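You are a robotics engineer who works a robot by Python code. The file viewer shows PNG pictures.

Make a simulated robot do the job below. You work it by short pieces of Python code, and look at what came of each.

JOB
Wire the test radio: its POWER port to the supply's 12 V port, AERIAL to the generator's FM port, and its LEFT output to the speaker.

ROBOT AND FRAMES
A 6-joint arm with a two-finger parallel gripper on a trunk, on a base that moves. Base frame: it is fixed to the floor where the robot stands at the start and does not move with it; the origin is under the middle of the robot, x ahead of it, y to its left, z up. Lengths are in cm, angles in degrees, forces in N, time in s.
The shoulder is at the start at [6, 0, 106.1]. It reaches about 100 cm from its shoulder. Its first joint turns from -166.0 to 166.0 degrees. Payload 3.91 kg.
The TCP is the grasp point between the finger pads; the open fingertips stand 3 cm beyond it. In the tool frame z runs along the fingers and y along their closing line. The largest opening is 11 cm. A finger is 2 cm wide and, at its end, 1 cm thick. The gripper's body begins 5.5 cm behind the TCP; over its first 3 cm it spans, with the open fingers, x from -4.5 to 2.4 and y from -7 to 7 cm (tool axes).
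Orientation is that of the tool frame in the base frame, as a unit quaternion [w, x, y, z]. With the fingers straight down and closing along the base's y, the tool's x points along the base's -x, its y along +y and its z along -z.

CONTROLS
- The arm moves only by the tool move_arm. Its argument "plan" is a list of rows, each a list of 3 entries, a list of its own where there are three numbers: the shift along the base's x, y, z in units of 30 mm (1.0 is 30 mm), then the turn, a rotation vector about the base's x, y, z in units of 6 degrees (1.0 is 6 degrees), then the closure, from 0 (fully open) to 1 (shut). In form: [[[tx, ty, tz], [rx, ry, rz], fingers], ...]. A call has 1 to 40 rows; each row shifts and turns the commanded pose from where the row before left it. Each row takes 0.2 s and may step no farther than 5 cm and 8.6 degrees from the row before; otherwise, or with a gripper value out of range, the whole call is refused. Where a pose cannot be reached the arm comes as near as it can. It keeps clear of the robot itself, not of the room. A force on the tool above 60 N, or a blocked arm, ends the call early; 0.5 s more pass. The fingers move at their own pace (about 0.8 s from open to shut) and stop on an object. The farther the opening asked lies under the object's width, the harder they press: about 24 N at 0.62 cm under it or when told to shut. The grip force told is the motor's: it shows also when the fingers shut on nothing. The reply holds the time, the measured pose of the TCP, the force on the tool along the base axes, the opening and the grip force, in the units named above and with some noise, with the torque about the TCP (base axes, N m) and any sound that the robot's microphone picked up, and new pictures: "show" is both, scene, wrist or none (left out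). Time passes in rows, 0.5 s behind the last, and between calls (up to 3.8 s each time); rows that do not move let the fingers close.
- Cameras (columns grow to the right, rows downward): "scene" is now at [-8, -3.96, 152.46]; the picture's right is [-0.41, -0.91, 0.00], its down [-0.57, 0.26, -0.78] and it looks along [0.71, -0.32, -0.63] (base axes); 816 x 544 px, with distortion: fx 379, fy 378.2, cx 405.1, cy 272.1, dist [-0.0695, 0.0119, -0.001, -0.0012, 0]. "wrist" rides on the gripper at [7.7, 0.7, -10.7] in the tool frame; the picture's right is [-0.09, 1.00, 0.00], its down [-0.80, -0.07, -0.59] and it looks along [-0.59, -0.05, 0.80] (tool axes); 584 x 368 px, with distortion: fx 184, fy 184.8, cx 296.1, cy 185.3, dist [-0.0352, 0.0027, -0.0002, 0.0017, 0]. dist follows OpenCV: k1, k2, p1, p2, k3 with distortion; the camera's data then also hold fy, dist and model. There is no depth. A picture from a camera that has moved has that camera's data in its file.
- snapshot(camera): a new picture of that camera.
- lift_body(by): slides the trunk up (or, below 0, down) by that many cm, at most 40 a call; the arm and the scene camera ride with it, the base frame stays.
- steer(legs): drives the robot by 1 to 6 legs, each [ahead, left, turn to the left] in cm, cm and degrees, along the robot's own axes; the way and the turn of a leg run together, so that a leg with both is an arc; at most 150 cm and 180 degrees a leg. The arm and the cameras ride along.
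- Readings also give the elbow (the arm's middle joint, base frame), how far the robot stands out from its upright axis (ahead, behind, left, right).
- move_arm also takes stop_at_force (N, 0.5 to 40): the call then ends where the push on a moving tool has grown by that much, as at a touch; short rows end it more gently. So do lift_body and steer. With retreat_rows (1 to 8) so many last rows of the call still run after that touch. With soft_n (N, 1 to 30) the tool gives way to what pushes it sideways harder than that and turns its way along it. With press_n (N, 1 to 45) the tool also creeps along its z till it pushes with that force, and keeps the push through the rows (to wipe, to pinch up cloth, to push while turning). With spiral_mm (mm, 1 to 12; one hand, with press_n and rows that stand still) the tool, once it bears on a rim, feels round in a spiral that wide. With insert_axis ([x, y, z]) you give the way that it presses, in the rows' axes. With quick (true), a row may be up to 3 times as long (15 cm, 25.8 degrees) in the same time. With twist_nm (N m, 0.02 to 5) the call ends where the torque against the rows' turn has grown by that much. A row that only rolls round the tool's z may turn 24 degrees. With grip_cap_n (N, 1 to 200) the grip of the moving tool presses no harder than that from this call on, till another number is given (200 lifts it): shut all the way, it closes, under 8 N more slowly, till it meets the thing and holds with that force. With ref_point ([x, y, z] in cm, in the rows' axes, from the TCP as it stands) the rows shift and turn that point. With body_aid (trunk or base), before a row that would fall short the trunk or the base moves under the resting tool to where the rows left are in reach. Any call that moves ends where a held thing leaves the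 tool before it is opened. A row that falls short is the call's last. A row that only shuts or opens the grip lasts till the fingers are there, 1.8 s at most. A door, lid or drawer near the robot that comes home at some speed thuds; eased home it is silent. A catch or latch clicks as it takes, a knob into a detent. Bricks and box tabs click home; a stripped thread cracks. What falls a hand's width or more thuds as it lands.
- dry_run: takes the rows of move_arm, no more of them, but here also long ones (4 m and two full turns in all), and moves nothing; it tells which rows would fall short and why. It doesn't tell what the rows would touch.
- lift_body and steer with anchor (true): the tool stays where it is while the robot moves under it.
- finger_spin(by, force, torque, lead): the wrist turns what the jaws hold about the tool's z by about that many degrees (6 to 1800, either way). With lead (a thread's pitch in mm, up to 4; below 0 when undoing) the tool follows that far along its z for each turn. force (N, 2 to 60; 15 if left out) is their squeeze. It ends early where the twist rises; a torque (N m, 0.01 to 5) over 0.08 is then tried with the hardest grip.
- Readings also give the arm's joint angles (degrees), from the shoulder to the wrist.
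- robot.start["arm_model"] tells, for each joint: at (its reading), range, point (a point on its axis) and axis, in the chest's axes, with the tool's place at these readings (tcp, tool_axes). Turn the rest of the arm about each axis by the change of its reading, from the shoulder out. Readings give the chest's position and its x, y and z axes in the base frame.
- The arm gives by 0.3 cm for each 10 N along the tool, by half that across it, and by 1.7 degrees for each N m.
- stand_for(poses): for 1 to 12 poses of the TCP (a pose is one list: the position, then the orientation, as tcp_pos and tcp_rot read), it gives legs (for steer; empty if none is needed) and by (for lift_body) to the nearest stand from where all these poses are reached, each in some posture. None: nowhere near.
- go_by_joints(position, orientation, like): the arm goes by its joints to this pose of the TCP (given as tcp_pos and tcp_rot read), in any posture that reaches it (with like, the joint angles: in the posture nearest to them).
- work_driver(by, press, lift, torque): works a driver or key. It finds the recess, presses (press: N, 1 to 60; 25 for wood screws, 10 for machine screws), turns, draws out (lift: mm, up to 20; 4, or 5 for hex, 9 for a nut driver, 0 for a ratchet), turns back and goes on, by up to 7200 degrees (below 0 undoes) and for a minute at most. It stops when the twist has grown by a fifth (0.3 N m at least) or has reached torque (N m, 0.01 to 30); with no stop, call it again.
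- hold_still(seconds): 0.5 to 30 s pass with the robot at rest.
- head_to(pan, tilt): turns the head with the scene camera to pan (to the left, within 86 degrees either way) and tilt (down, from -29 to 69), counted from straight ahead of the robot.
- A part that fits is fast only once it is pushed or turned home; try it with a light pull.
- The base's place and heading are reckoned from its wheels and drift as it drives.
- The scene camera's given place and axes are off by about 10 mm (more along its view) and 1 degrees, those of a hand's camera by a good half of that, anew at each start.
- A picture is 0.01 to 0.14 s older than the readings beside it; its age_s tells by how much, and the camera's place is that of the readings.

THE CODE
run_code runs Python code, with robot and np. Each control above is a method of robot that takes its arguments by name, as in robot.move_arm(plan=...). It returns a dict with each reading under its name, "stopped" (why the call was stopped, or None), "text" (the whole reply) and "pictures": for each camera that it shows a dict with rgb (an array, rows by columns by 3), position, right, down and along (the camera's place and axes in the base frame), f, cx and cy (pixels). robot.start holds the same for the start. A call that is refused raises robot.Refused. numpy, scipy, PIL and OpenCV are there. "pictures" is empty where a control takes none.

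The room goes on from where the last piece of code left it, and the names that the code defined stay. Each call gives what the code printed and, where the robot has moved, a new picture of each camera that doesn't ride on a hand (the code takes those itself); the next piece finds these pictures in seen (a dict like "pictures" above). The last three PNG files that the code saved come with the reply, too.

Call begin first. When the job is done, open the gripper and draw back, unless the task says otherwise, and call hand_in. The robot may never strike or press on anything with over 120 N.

Request:
begin()

```text
The code runs in /workdir/runs/start0.
t: 0.0
tcp_pos: [47.96, 16.04, 110.93]
tcp_rot: [0.0, 0.0, 1.0, 0.001]
contact_force: [-0.4, 0.5, -0.3]
wrist_torque: [0.03, -0.04, -0.03]
gripper_width: 11.0
finger_force: 0.2
joint angles: [-29.1, 22.5, 0.0, 86.2, 0.0, 71.4, 29.1]
elbow: [16.11, 5.82, 147.53]
trunk travel left (down, up): [-47.6, 6.4]
robot x, y, heading: [0.06, -0.03, 0.1]
stands out: [52.8, 28.0, 28.0, 28.0]
chest position: [0.07, 0.01, 106.12]
chest axes: [[1.0, 0.0, -0.0007], [0.0, 1.0, -0.0006], [0.0007, 0.0006, 1.0]]
head pan, tilt: [-24.5, 38.7]
at 0 s; pictures: scene
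```

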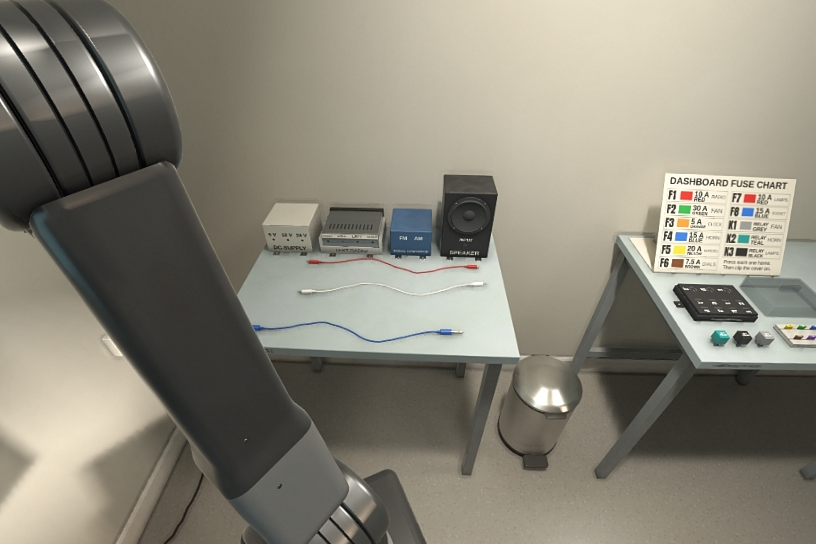

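```python
import json
from PIL import Image
s=robot.start
for k,v in s.items():
    if k!='pictures': print(k, v)
for k,v in s['pictures'].items():
    print(k,{a:b for a,b in v.items() if a!='rgb'})
im=Image.fromarray(s['pictures']['scene']['rgb'])
im.crop((230,160,530,380)).resize((1500,1100),Image.LANCZOS).save('a.png')
r=robot.snapshot(camera='wrist')
print(r.keys())
print({a:b for a,b in r['pictures']['wrist'].items() if a!='rgb'})
Image.fromarray(r['pictures']['wrist']['rgb']).save('w.png')
```

```text
stopped None
text t: 0.0
tcp_pos: [47.96, 16.04, 110.93]
tcp_rot: [0.0, 0.0, 1.0, 0.001]
contact_force: [-0.4, 0.5, -0.3]
wrist_torque: [0.03, -0.04, -0.03]
gripper_width: 11.0
finger_force: 0.2
joint angles: [-29.1, 22.5, 0.0, 86.2, 0.0, 71.4, 29.1]
elbow: [16.11, 5.82, 147.53]
trunk travel left (down, up): [-47.6, 6.4]
robot x, y, heading: [0.06, -0.03, 0.1]
stands out: [52.8, 28.0, 28.0, 28.0]
chest position: [0.07, 0.01, 106.12]
chest axes: [[1.0, 0.0, -0.0007], [0.0, 1.0, -0.0006], [0.0007, 0.0006, 1.0]]
head pan, tilt: [-24.5, 38.7]
t 0.0
tcp_pos [47.96, 16.04, 110.93]
tcp_rot [0.0, 0.0, 1.0, 0.001]
contact_force [-0.4, 0.5, -0.3]
wrist_torque [0.03, -0.04, -0.03]
gripper_width 11.0
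finger_force 0.2
joint angles [-29.1, 22.5, 0.0, 86.2, 0.0, 71.4, 29.1]
elbow [16.11, 5.82, 147.53]
trunk travel left (down, up) [-47.6, 6.4]
robot x, y, heading [0.06, -0.03, 0.1]
stands out [52.8, 28.0, 28.0, 28.0]
chest position [0.07, 0.01, 106.12]
chest axes [[1.0, 0.0, -0.0007], [0.0, 1.0, -0.0006], [0.0007, 0.0006, 1.0]]
head pan, tilt [-24.5, 38.7]
arm_model {'at': [-29.12, 22.46, 0.0, 86.16, 0.0, 71.38, 29.12], 'range': [[-164.0, 164.0], [-84.0, 118.0], [0.0, 0.0], [2.0, 152.0], [-164.0, 164.0], [-115.0, 115.0], [-172.0, 172.0]], 'point': [[5.94, -0.05, -17.98], [5.93, -0.06, 0.02], [10.22, 2.33, 11.94], [16.21, 5.66, 41.68], [24.36, 10.2, 33.27], [47.8, 15.81, 25.47], [47.8, 15.82, 18.47]], 'axis': [[0.0007, 0.0006, -1.0], [-0.4867, 0.8736, 0.0002], [0.0, 0.0, 0.0], [-0.4867, 0.8736, 0.0002], [0.8281, 0.4614, -0.3185], [-0.4867, 0.8736, 0.0001], [0.0008, 0.0006, -1.0]], 'slides': [False, False, False, False, False, False, False], 'tcp': [47.81, 15.82, 4.97], 'tool_axes': [[-1.0, 0.0, -0.0008], [0.0, 1.0, 0.0006], [0.0008, 0.0006, -1.0]]}
scene {'position': array([ -8.  ,  -3.96, 152.46]), 'right': array([-4.141e-01, -9.102e-01,  8.000e-04]), 'down': array([-0.5693,  0.2583, -0.7805]), 'along': array([ 0.7102, -0.3236, -0.6252]), 'f': 379.0, 'cx': 405.1, 'cy': 272.1, 'fy': 378.2, 'dist': array([-0.0695,  0.0119, -0.001 , -0.0012,  0.    ]), 'model': 'radial', 'age_s': 0.044}
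wrist {'position': array([ 40.29,  16.64, 121.63]), 'right': array([8.850e-02, 9.961e-01, 2.000e-04]), 'down': array([ 0.8017, -0.0713,  0.5935]), 'along': array([ 0.5912, -0.0524, -0.8049]), 'f': 184.0, 'cx': 296.1, 'cy': 185.3, 'fy': 184.8, 'dist': array([-0.0352,  0.0027, -0.0002,  0.0017,  0.    ]), 'model': 'radial', 'age_s': 0.046}
dict_keys(['stopped', 'text', 'taken', 'pictures'])
{'position': array([ 40.29,  16.64, 121.63]), 'right': array([8.850e-02, 9.961e-01, 2.000e-04]), 'down': array([ 0.8017, -0.0713,  0.5935]), 'along': array([ 0.5912, -0.0524, -0.8049]), 'f': 184.0, 'cx': 296.1, 'cy': 185.3, 'fy': 184.8, 'dist': array([-0.0352,  0.0027, -0.0002,  0.0017,  0.    ]), 'model': 'radial', 'age_s': 0.046}
at 0 s; pictures: a.png, w.png
```

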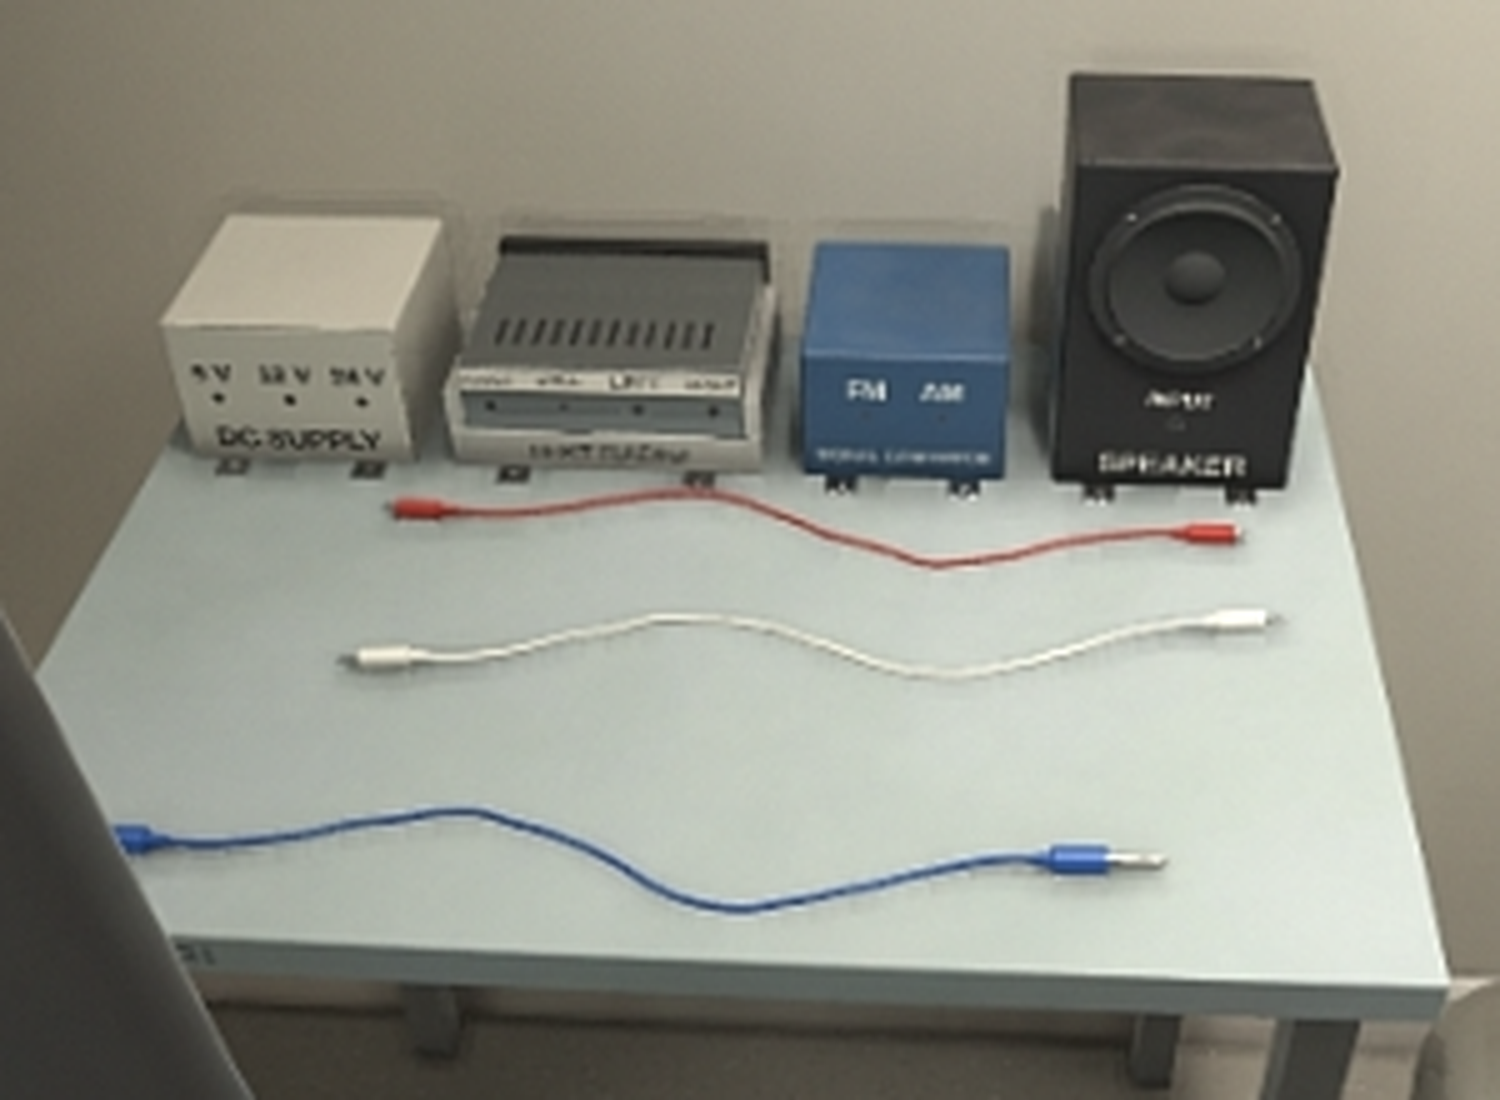

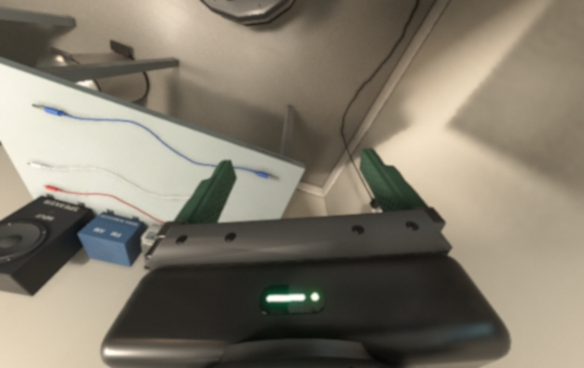

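```python
import cv2
from scipy.spatial.transform import Rotation as Rot
from PIL import ImageDraw
np.set_printoptions(precision=3,suppress=True,linewidth=160)
def camK(c): return np.array([[c['f'],0,c['cx']],[0,c['fy'],c['cy']],[0,0,1.]])
def camR(c): return np.array([c['right'],c['down'],c['along']],float).T
def ray(c,u,v):
    p=cv2.undistortPointsIter(np.array([[[u,v]]],float),camK(c),np.array(c['dist'],float),None,None,(cv2.TERM_CRITERIA_COUNT|cv2.TERM_CRITERIA_EPS,100,1e-10))[0,0]
    d=camR(c)@np.array([p[0],p[1],1.]); return np.array(c['position'],float),d/np.linalg.norm(d)
def proj(c,P):
    P=np.atleast_2d(np.array(P,float)); q=(P-np.array(c['position']))@camR(c)
    uv,_=cv2.projectPoints(q.reshape(-1,1,3),np.zeros(3),np.zeros(3),camK(c),np.array(c['dist'],float))
    return uv.reshape(-1,2).squeeze()
def onz(c,u,v,z):
    o,d=ray(c,u,v); return o+d*(z-o[2])/d[2]
def onplane(c,u,v,p,n):
    o,d=ray(c,u,v); return o+d*np.dot(np.array(p)-o,n)/np.dot(d,n)
def tri(obs):
    A=np.zeros((3,3));b=np.zeros(3);rs=[]
    for c,u,v in obs:
        o,d=ray(c,u,v);M=np.eye(3)-np.outer(d,d);A+=M;b+=M@o;rs.append((o,M))
    P=np.linalg.solve(A,b); return P,[round(float(np.linalg.norm(M@(P-o))),2) for o,M in rs]
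def crop(c,box,sc,name,grid=None):
    rgb=c['rgb'] if isinstance(c,dict) else c
    x0,y0,x1,y1=[int(b) for b in box]
    im=Image.fromarray(rgb).crop((x0,y0,x1,y1)).resize(((x1-x0)*sc,(y1-y0)*sc),Image.BICUBIC)
    if grid:
        d=ImageDraw.Draw(im)
        for x in range((x0//grid+1)*grid,x1,grid):
            X=(x-x0+.5)*sc; d.line([(X,0),(X,8)],fill=(255,0,255)); d.text((X+2,8),str(x),fill=(255,0,255))
        for y in range((y0//grid+1)*grid,y1,grid):
            Y=(y-y0+.5)*sc; d.line([(0,Y),(8,Y)],fill=(255,0,255)); d.text((10,Y-4),str(y),fill=(255,0,255))
    if name: im.save(name)
    return im
S0=s['pictures']['scene']; W0=r['pictures']['wrist']
crop(W0,(0,40,330,310),4,'w.png',20)
for name,a,b in [('blueR',(446,332),(53,111)),('redR',(472,266.7),(51,189)),('whiteR',(478,284),(38,165))]:
    print(name,tri([(S0,*a),(W0,*b)]))
```

```text
blueR (array([ 45.467, -39.343,  81.362]), [0.99, 0.99])
redR (array([ 65.653, -59.882,  81.318]), [0.78, 0.78])
whiteR (array([ 57.988, -57.052,  81.062]), [1.0, 1.0])
at 0 s; pictures: w.png
```

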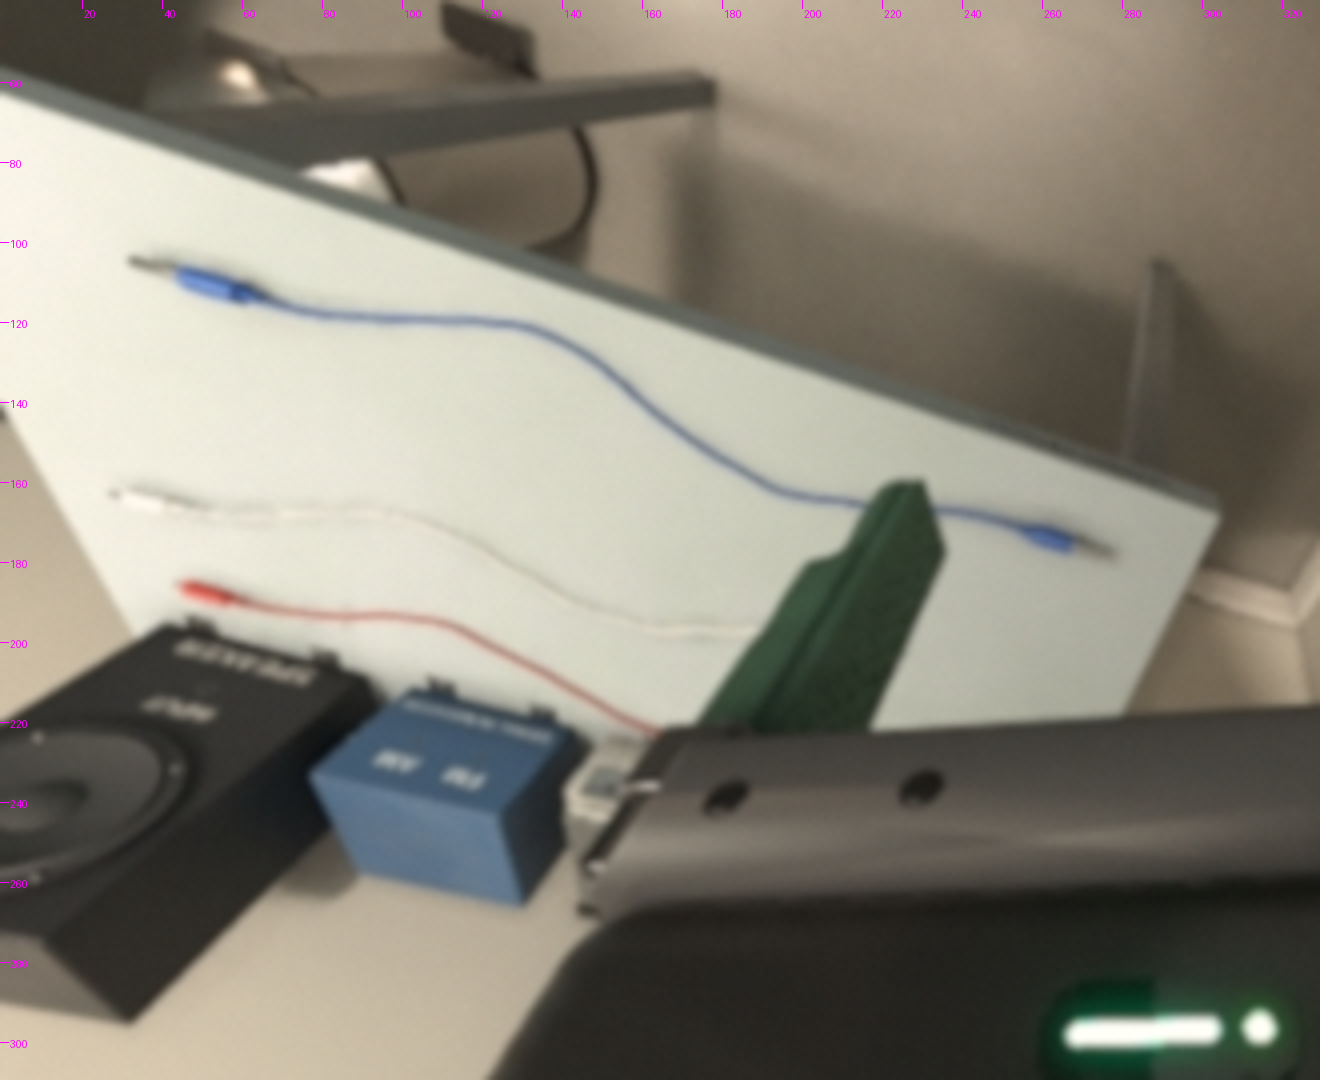

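```python
def sp(u,v): return (230+u/5-.5,160+v/5-.5)
pts={'FR':(1447,985),'Fmid':(175,937),'Lside':(37,672),'Lback':(178,430),'Rback':(1315,370),
'supBL':(193,458),'supBR':(412,459),'radBL':(458,465),'radBR':(760,470),'genBL':(805,474),'genBR':(1005,478),'spkBL':(1055,482),'spkBR':(1288,488),
'redL':(415,510),'redR':(1210,533),'whL':(385,657),'whR':(1240,620),'blL':(130,838),'blR':(1078,858)}
for k,p in pts.items(): print(k,onz(S0,*sp(*p),80.3))
print(onz(W0,304,168,80.3),onz(W0,0,62,80.3),onz(W0,262,173,81))
```

```text
FR [ 33.062 -52.755  80.3  ]
Fmid [61.362  2.463 80.3  ]
Lside [84.756  6.843 80.3  ]
Lback [106.491  -4.323  80.3  ]
Rback [ 81.046 -78.241  80.3  ]
supBL [102.721  -4.757  80.3  ]
supBR [ 96.55  -17.993  80.3  ]
radBL [ 94.628 -20.584  80.3  ]
radBR [ 85.939 -38.342  80.3  ]
genBL [ 84.324 -40.83   80.3  ]
genBR [ 78.588 -52.42   80.3  ]
spkBL [ 76.87  -55.155  80.3  ]
spkBR [ 70.099 -68.541  80.3  ]
redL [ 90.967 -16.842  80.3  ]
redR [ 68.143 -61.39   80.3  ]
whL [ 77.787 -11.881  80.3  ]
whR [ 60.257 -58.495  80.3  ]
blL [69.141  3.613 80.3  ]
blR [ 47.741 -40.613  80.3  ]
[65.264 16.498 80.3  ] [ 34.929 -42.727  80.3  ] [65.37   5.446 81.   ]
at 0 s; pictures: none, as the robot has not moved
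```

```python
r=robot.steer(legs=[[0,0,-27.1],[15,5,0]])
print(r['text'])
```

```text
t: 3.1
tcp_pos: [65.67, -10.17, 110.94]
tcp_rot: [-0.001, 0.236, 0.972, 0.0]
contact_force: [1.1, -0.2, 0.4]
wrist_torque: [-0.01, 0.02, -0.03]
gripper_width: 11.0
finger_force: 0.0
joint angles: [-29.1, 22.5, 0.0, 86.1, 0.0, 71.4, 29.1]
elbow: [32.79, -4.59, 147.91]
trunk travel left (down, up): [-47.6, 6.4]
robot x, y, heading: [15.72, -2.29, -27.3]
stands out: [52.9, 28.0, 28.0, 28.0]
chest position: [15.73, -2.3, 106.19]
chest axes: [[0.8886, -0.4587, -0.0009], [0.4587, 0.8886, -0.0006], [0.0011, 0.0001, 1.0]]
head pan, tilt: [-24.5, 38.7]
at 3 s; pictures: scene
```

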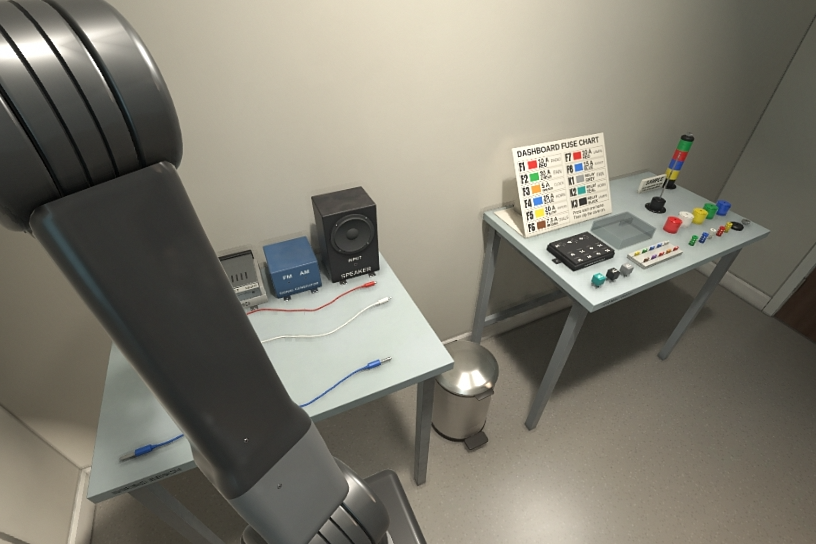

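```python
H=np.radians(-27.1); RT=Rot.from_euler('z',H).as_matrix(); OT=np.array([15.72,-2.29,0])
def t2b(p): return RT@np.array(p,float)+OT
def b2t(p): return RT.T@(np.array(p,float)-OT)
def q2R(q): return Rot.from_quat([q[1],q[2],q[3],q[0]]).as_matrix()
def R2q(R):
    q=Rot.from_matrix(R).as_quat(); return [q[3],q[0],q[1],q[2]]
def ori(yaw,tilt,roll=0):
    y_,t=np.radians(yaw),np.radians(tilt)
    d=np.array([np.cos(y_),np.sin(y_),0]);Z=np.array([0,0,1.])
    z=-np.cos(t)*Z+np.sin(t)*d; y=np.cross(Z,d); x=np.cross(y,z)
    return Rot.from_rotvec(d*np.radians(roll)).as_matrix()@np.array([x,y,z]).T
class St: pass
G=St(); G.last=r; G.grip=0.0; G.log=[]
def pose(r=None):
    r=r or G.last
    return b2t(r['tcp_pos']),RT.T@q2R(r['tcp_rot'])
def camT(c):
    d=dict(c); d['position']=b2t(c['position'])
    for k in('right','down','along'): d[k]=RT.T@np.array(c[k],float)
    return d
def rows_between(p0,R0,p1,R1,g,step=3.0,astep=6.0,nmin=1):
    dp=RT@(np.array(p1,float)-p0); rv=RT@Rot.from_matrix(R1@R0.T).as_rotvec(degrees=True)
    n=int(max(nmin,np.ceil(np.linalg.norm(dp)/step),np.ceil(np.linalg.norm(rv)/astep)))
    return [[(dp/n/3).tolist(),(rv/n/6).tolist(),float(g)] for i in range(n)]
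def brief(r):
    p,R=pose(r)
    z=R[:,2]; tilt=np.degrees(np.arccos(-z[2])); yaw=np.degrees(np.arctan2(-R[0,1],R[1,1]))
    print('t',r['t'],'tcp',p.round(2),'yaw %.1f tilt %.1f roll %.1f'%(yaw,tilt,np.degrees(np.arcsin(R[2,1]))),'F',(RT.T@np.array(r['contact_force'])).round(1),'M',(RT.T@np.array(r['wrist_torque'])).round(2),'w',r['gripper_width'],'ff',r['finger_force'],'stop',r['stopped'])
    known=('t:','tcp_','contact_force','wrist_torque','gripper_width','finger_force','joint angles','elbow','trunk travel','robot x','stands out','chest','head pan')
    for l in r['text'].split('\n'):
        if not l.startswith(known): print('   >>',l)
def run(rows,quiet=False,**kw):
    while rows:
        r=robot.move_arm(plan=rows[:40],**kw); rows=rows[40:]; G.last=r
        if not quiet or r['stopped']: brief(r)
        if r['stopped']: break
    return r
def path(wps,g=None,step=3.0,astep=6.0,dry=False,**kw):
    if g is not None and not dry: G.grip=g
    p0,R0=pose(); rows=[]
    for p,R in wps:
        p=p0 if p is None else np.array(p,float); R=R0 if R is None else R
        rows+=rows_between(p0,R0,p,R,G.grip,step,astep); p0,R0=p,R
    if dry: 
        d=robot.dry_run(plan=rows[:40]); print(d['text']); return d
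    return run(rows,**kw)
def go(p=None,R=None,**kw): return path([(p,R)],**kw)
def shift(d,step=1.0,**kw):
    p,R=pose(); return run(rows_between(p,R,p+np.array(d,float),R,G.grip,step),**kw)
def still(n=2,g=None,**kw):
    if g is not None: G.grip=g
    return run([[[0,0,0],[0,0,0],float(G.grip)]]*n,**kw)
def snap(cam='wrist'):
    c=camT(robot.snapshot(camera=cam)['pictures'][cam]); c['pose']=pose(); G.log.append(c); return c
brief(r)
r=robot.head_to(pan=0,tilt=42); G.last=r
go([55,14,98],ori(0,35),dry=True)
```

```text
t 3.1 tcp [ 48.06  15.74 110.94] yaw -0.2 tilt 0.1 roll -0.0 F [1.1 0.3 0.4] M [-0.02  0.01 -0.03] w 11.0 ff 0.0 stop None
every row is in reach
at 4 s; pictures: scene
```

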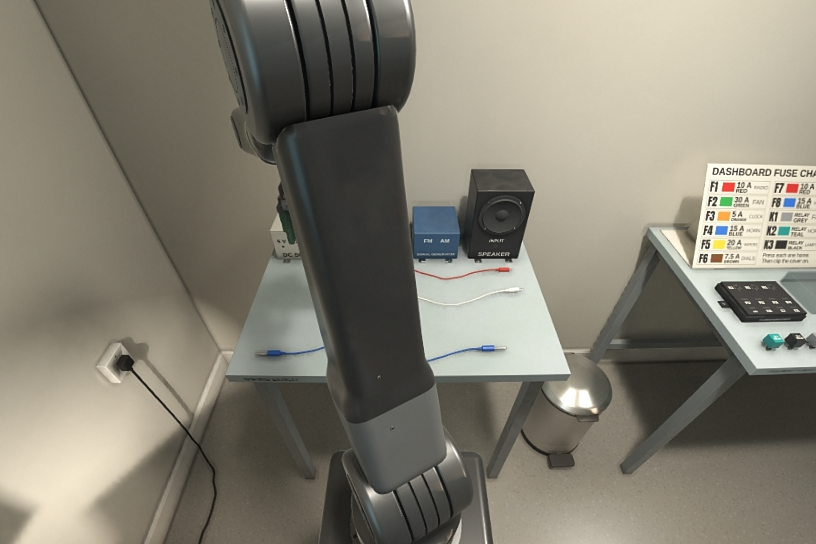

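```python
go([60,10,96],ori(0,35))
c1=snap(); 
def up(c,name='w.png',sc=3,flip=True):
    im=Image.fromarray(c['rgb']); im=im.resize((im.width*sc,im.height*sc),Image.BICUBIC)
    if flip: im=im.rotate(180)
    im.save(name)
up(c1)
```

```text
t 7.3 tcp [59.95  9.88 95.84] yaw -0.2 tilt 35.0 roll -0.0 F [ 0.3 -0.5 -0.8] M [ 0.    0.01 -0.04] w 11.0 ff 0.1 stop None
   >> joints allow a turn about the tool's z of: [50.0, -300.0]
at 7 s; pictures: scene, w.png
```

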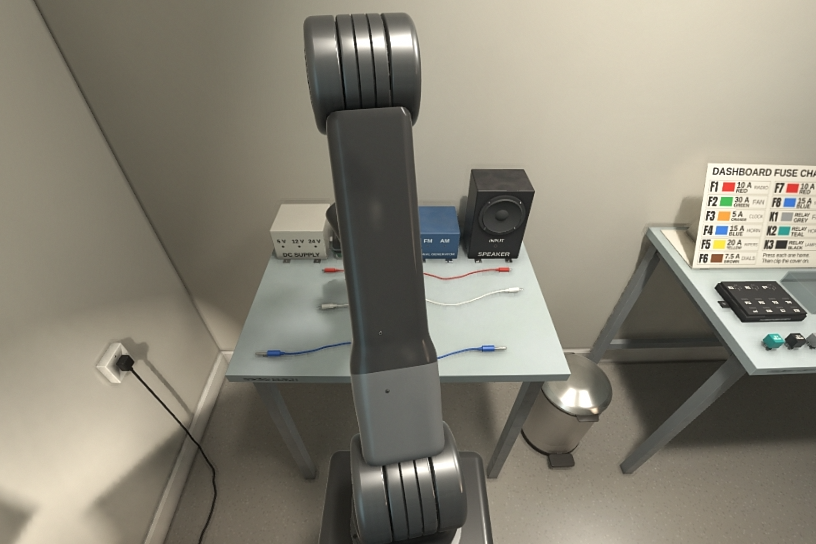

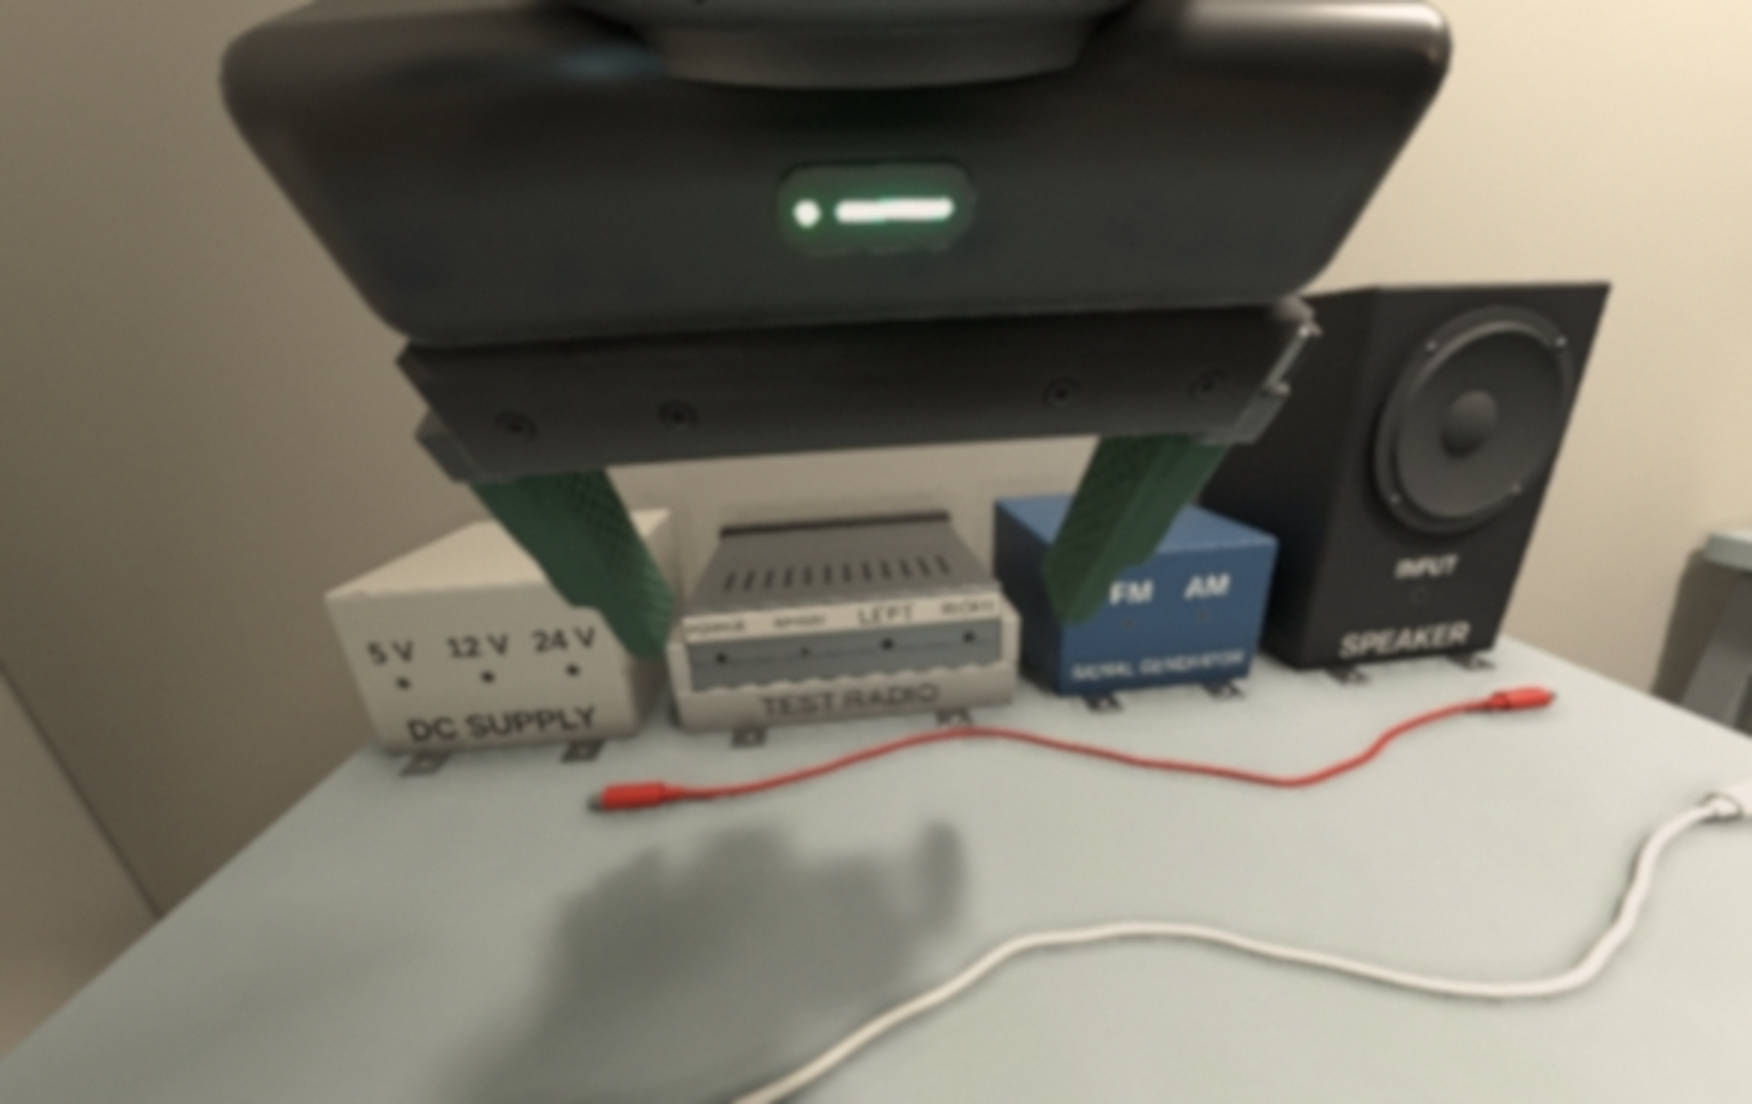

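```python
print(G.last['text'])
AM=robot.start['arm_model']
def fk(q):
    R=np.eye(3);t=np.zeros(3);pts=[]
    for i in range(7):
        a=np.array(AM['axis'][i]);p=np.array(AM['point'][i])
        pts.append(R@p+t)
        if np.linalg.norm(a)<.5: continue
        Ri=Rot.from_rotvec(a/np.linalg.norm(a)*np.radians(q[i]-AM['at'][i])).as_matrix()
        t=R@(p-Ri@p)+t; R=R@Ri
    return R@np.array(AM['tcp'])+t, R@np.array(AM['tool_axes']).T, np.array(pts)
from scipy.optimize import least_squares
def ik(p,R,q0,cz=None):
    ch=np.array(G.last['chest position']).copy(); A=np.array(G.last['chest axes']).T
    if cz is not None: ch[2]=cz
    pc=A.T@(t2b(p)-ch); Rc=A.T@RT@R
    def f(x):
        q=np.insert(x,2,0); P,Q,_=fk(q)
        return np.r_[P-pc,Rot.from_matrix(Q@Rc.T).as_rotvec(degrees=True)*.3]
    s_=least_squares(f,np.delete(q0,2)); return np.insert(s_.x,2,0),np.linalg.norm(s_.fun)
q0=np.array([0,30,0,80,0,50,0.])
for cz in (106,96,86,76):
    print(cz)
    for p,yaw in [([74,30,87],0),([74,-26,87],0),([73,20,83],90),([73,-27,83],-90),([45,28,83],90),([45,-18,83],-90),([55,0,90],0)]:
        q,e=ik(p,ori(yaw,30),q0,cz); print('  ',p,yaw,q.round(0),round(e,2))
```

```text
t: 7.3
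tcp_pos: [73.59, -20.8, 95.84]
tcp_rot: [0.292, 0.225, 0.927, -0.071]
contact_force: [0.0, -0.6, -0.8]
wrist_torque: [0.01, 0.01, -0.04]
gripper_width: 11.0
finger_force: 0.1
joint angles: [-10.4, 39.0, 0.0, 108.8, -111.7, 6.4, 120.4]
elbow: [43.2, -11.75, 142.81]
joints allow a turn about the tool's z of: [50.0, -300.0]
trunk travel left (down, up): [-47.6, 6.4]
robot x, y, heading: [15.73, -2.3, -27.3]
stands out: [62.5, 28.0, 28.0, 28.0]
chest position: [15.75, -2.34, 106.19]
chest axes: [[0.8886, -0.4587, -0.0011], [0.4587, 0.8886, -0.0003], [0.0011, -0.0002, 1.0]]
head pan, tilt: [-0.1, 42.0]
106
   [74, 30, 87] 0 [-33.  66.   0.  61. -32.  30.  57.] 0.0
   [74, -26, 87] 0 [ 18.  63.   0.  59.  18.  31. -32.] 0.0
   [73, 20, 83] 90 [-13.  71.   0.  45.  34.  61. -93.] 0.0
   [73, -27, 83] -90 [  9.  74.   0.  51. -37.  55. 102.] 0.0
   [45, 28, 83] 90 [ -30.   52.    0.   93.   56.   32. -109.] 0.0
   [45, -18, 83] -90 [  9.  53.   0. 116. -80.  30. 158.] 0.0
   [55, 0, 90] 0 [ -8.  42.   0. 109.  -1.   0.   7.] 1.15
96
   [74, 30, 87] 0 [-33.  58.   0.  59. -25.  40.  49.] 0.0
   [74, -26, 87] 0 [ 18.  55.   0.  58.  14.  39. -27.] 0.0
   [73, 20, 83] 90 [-13.  63.   0.  45.  32.  68. -88.] 0.0
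   [73, -27, 83] -90 [  9.  66.   0.  50. -34.  63.  96.] 0.0
   [45, 28, 83] 90 [-31.  39.   0.  95.  44.  38. -92.] 0.0
   [45, -18, 83] -90 [  5.  39.   0. 114. -55.  37. 132.] 0.0
   [55, 0, 90] 0 [ -9.  28.   0. 109. -20.  14.  28.] 0.0
86
   [74, 30, 87] 0 [-33.  52.   0.  53. -20.  51.  42.] 0.0
   [74, -26, 87] 0 [ 18.  49.   0.  53.  12.  50. -24.] 0.0
   [73, 20, 83] 90 [-13.  56.   0.  42.  30.  76. -83.] 0.0
   [73, -27, 83] -90 [  9.  60.   0.  46. -31.  72.  90.] 0.0
   [45, 28, 83] 90 [-32.  28.   0.  92.  35.  49. -79.] 0.0
   [45, -18, 83] -90 [  4.  26.   0. 109. -40.  50. 114.] 0.0
   [55, 0, 90] 0 [-10.  18.   0. 101.  -9.  32.  16.] 0.0
76
   [74, 30, 87] 0 [-33.  49.   0.  42. -18.  65.  37.] 0.0
   [74, -26, 87] 0 [ 18.  45.   0.  44.  10.  63. -21.] 0.0
   [73, 20, 83] 90 [-13.  52.   0.  33.  29.  87. -76.] 0.0
   [73, -27, 83] -90 [  9.  56.   0.  36. -30.  83.  83.] 0.0
   [45, 28, 83] 90 [-32.  20.   0.  85.  29.  61. -69.] 0.0
   [45, -18, 83] -90 [  3.  17.   0. 100. -33.  65. 102.] 0.0
   [55, 0, 90] 0 [-10.  12.   0.  90.  -6.  49.  13.] 0.0
at 7 s; pictures: none, as the robot has not moved
```

```python
go([60,10,102],ori(0,15))
print(G.last['joint angles'])
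r=robot.lift_body(by=-22,anchor=True); G.last=r; brief(r); print(r['joint angles'],r['chest position'])
r=robot.head_to(pan=0,tilt=35); G.last=r
```

```text
t 7.9 tcp [59.93  9.98 96.23] yaw -0.2 tilt 34.0 roll 0.1 F [ 0.2 -0.1  0.6] M [ 0.01 -0.    0.01] w 11.0 ff 0.1 stop None
   >> out of reach, approached as far as the arm can: row 1 (row 1: the arm can't take that pose from this posture; short by 1.3 cm and 4.0 degrees)
   >> joints allow a turn about the tool's z of: [70.0, -280.0]
[-12.3, 38.6, 0.0, 108.8, -97.8, 6.8, 108.2]
t 11.7 tcp [59.96  9.98 96.29] yaw -0.2 tilt 34.1 roll 0.0 F [0.  0.8 0.3] M [-0.02 -0.02  0.  ] w 11.0 ff 0.1 stop None
[-21.7, 19.2, 0.0, 87.1, -17.6, 42.8, 31.4] [15.78, -2.4, 84.1]
at 13 s; pictures: scene
```

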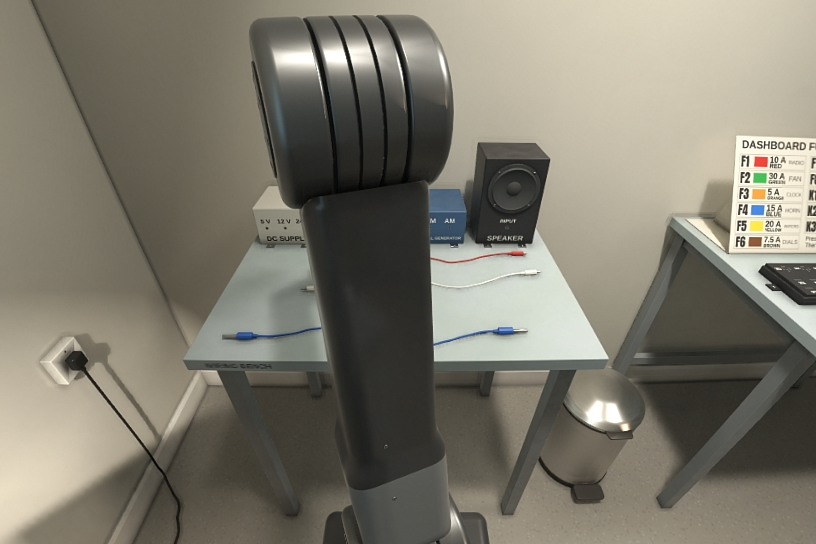

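```python
def snapn(n=4,cam='wrist'):
    r=still(2,quiet=True)
    cs=[robot.snapshot(camera=cam)['pictures'][cam] for i in range(n)]
    c=camT(cs[-1]); c['rgb']=np.clip(np.mean([x['rgb'].astype(float) for x in cs],0)+.5,0,255).astype(np.uint8)
    c['position']=b2t(np.mean([x['position'] for x in cs],0))
    c['pose']=pose(); c['w']=r['gripper_width']; G.log.append(c); return c
V={}
go([67,24,92],ori(0,35)); V['a']=snapn()
go([67,10,92],ori(0,35)); V['b']=snapn()
go([66,-12,92],ori(0,35)); V['c']=snapn()
for k in 'abc': 
    up(V[k],k+'.png'); print(V[k]['position'])
```

```text
t 14.6 tcp [67.05 23.98 92.1 ] yaw -0.1 tilt 34.7 roll -0.2 F [ 0.3 -0.6 -0.6] M [-0.02 -0.01  0.02] w 11.0 ff 0.1 stop None
   >> joints allow a turn about the tool's z of: [120.0, -220.0]
t 16.7 tcp [67.04 10.38 91.94] yaw 0.1 tilt 35.1 roll 0.3 F [-0.4 -0.7 -0.4] M [-0.01 -0.02 -0.04] w 11.0 ff 0.0 stop None
   >> joints allow a turn about the tool's z of: [140.0, -200.0]
t 19.3 tcp [ 65.96 -12.24  91.95] yaw 0.3 tilt 35.0 roll -0.2 F [ 0.2 -0.6  0.3] M [-0.02 -0.01  0.02] w 11.0 ff 0.1 stop None
   >> joints allow a turn about the tool's z of: [180.0, -160.0]
[54.639 24.826 96.31 ]
[54.541 10.903 96.35 ]
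[ 53.437 -11.635  96.31 ]
at 20 s; pictures: scene, a.png, b.png, c.png
```

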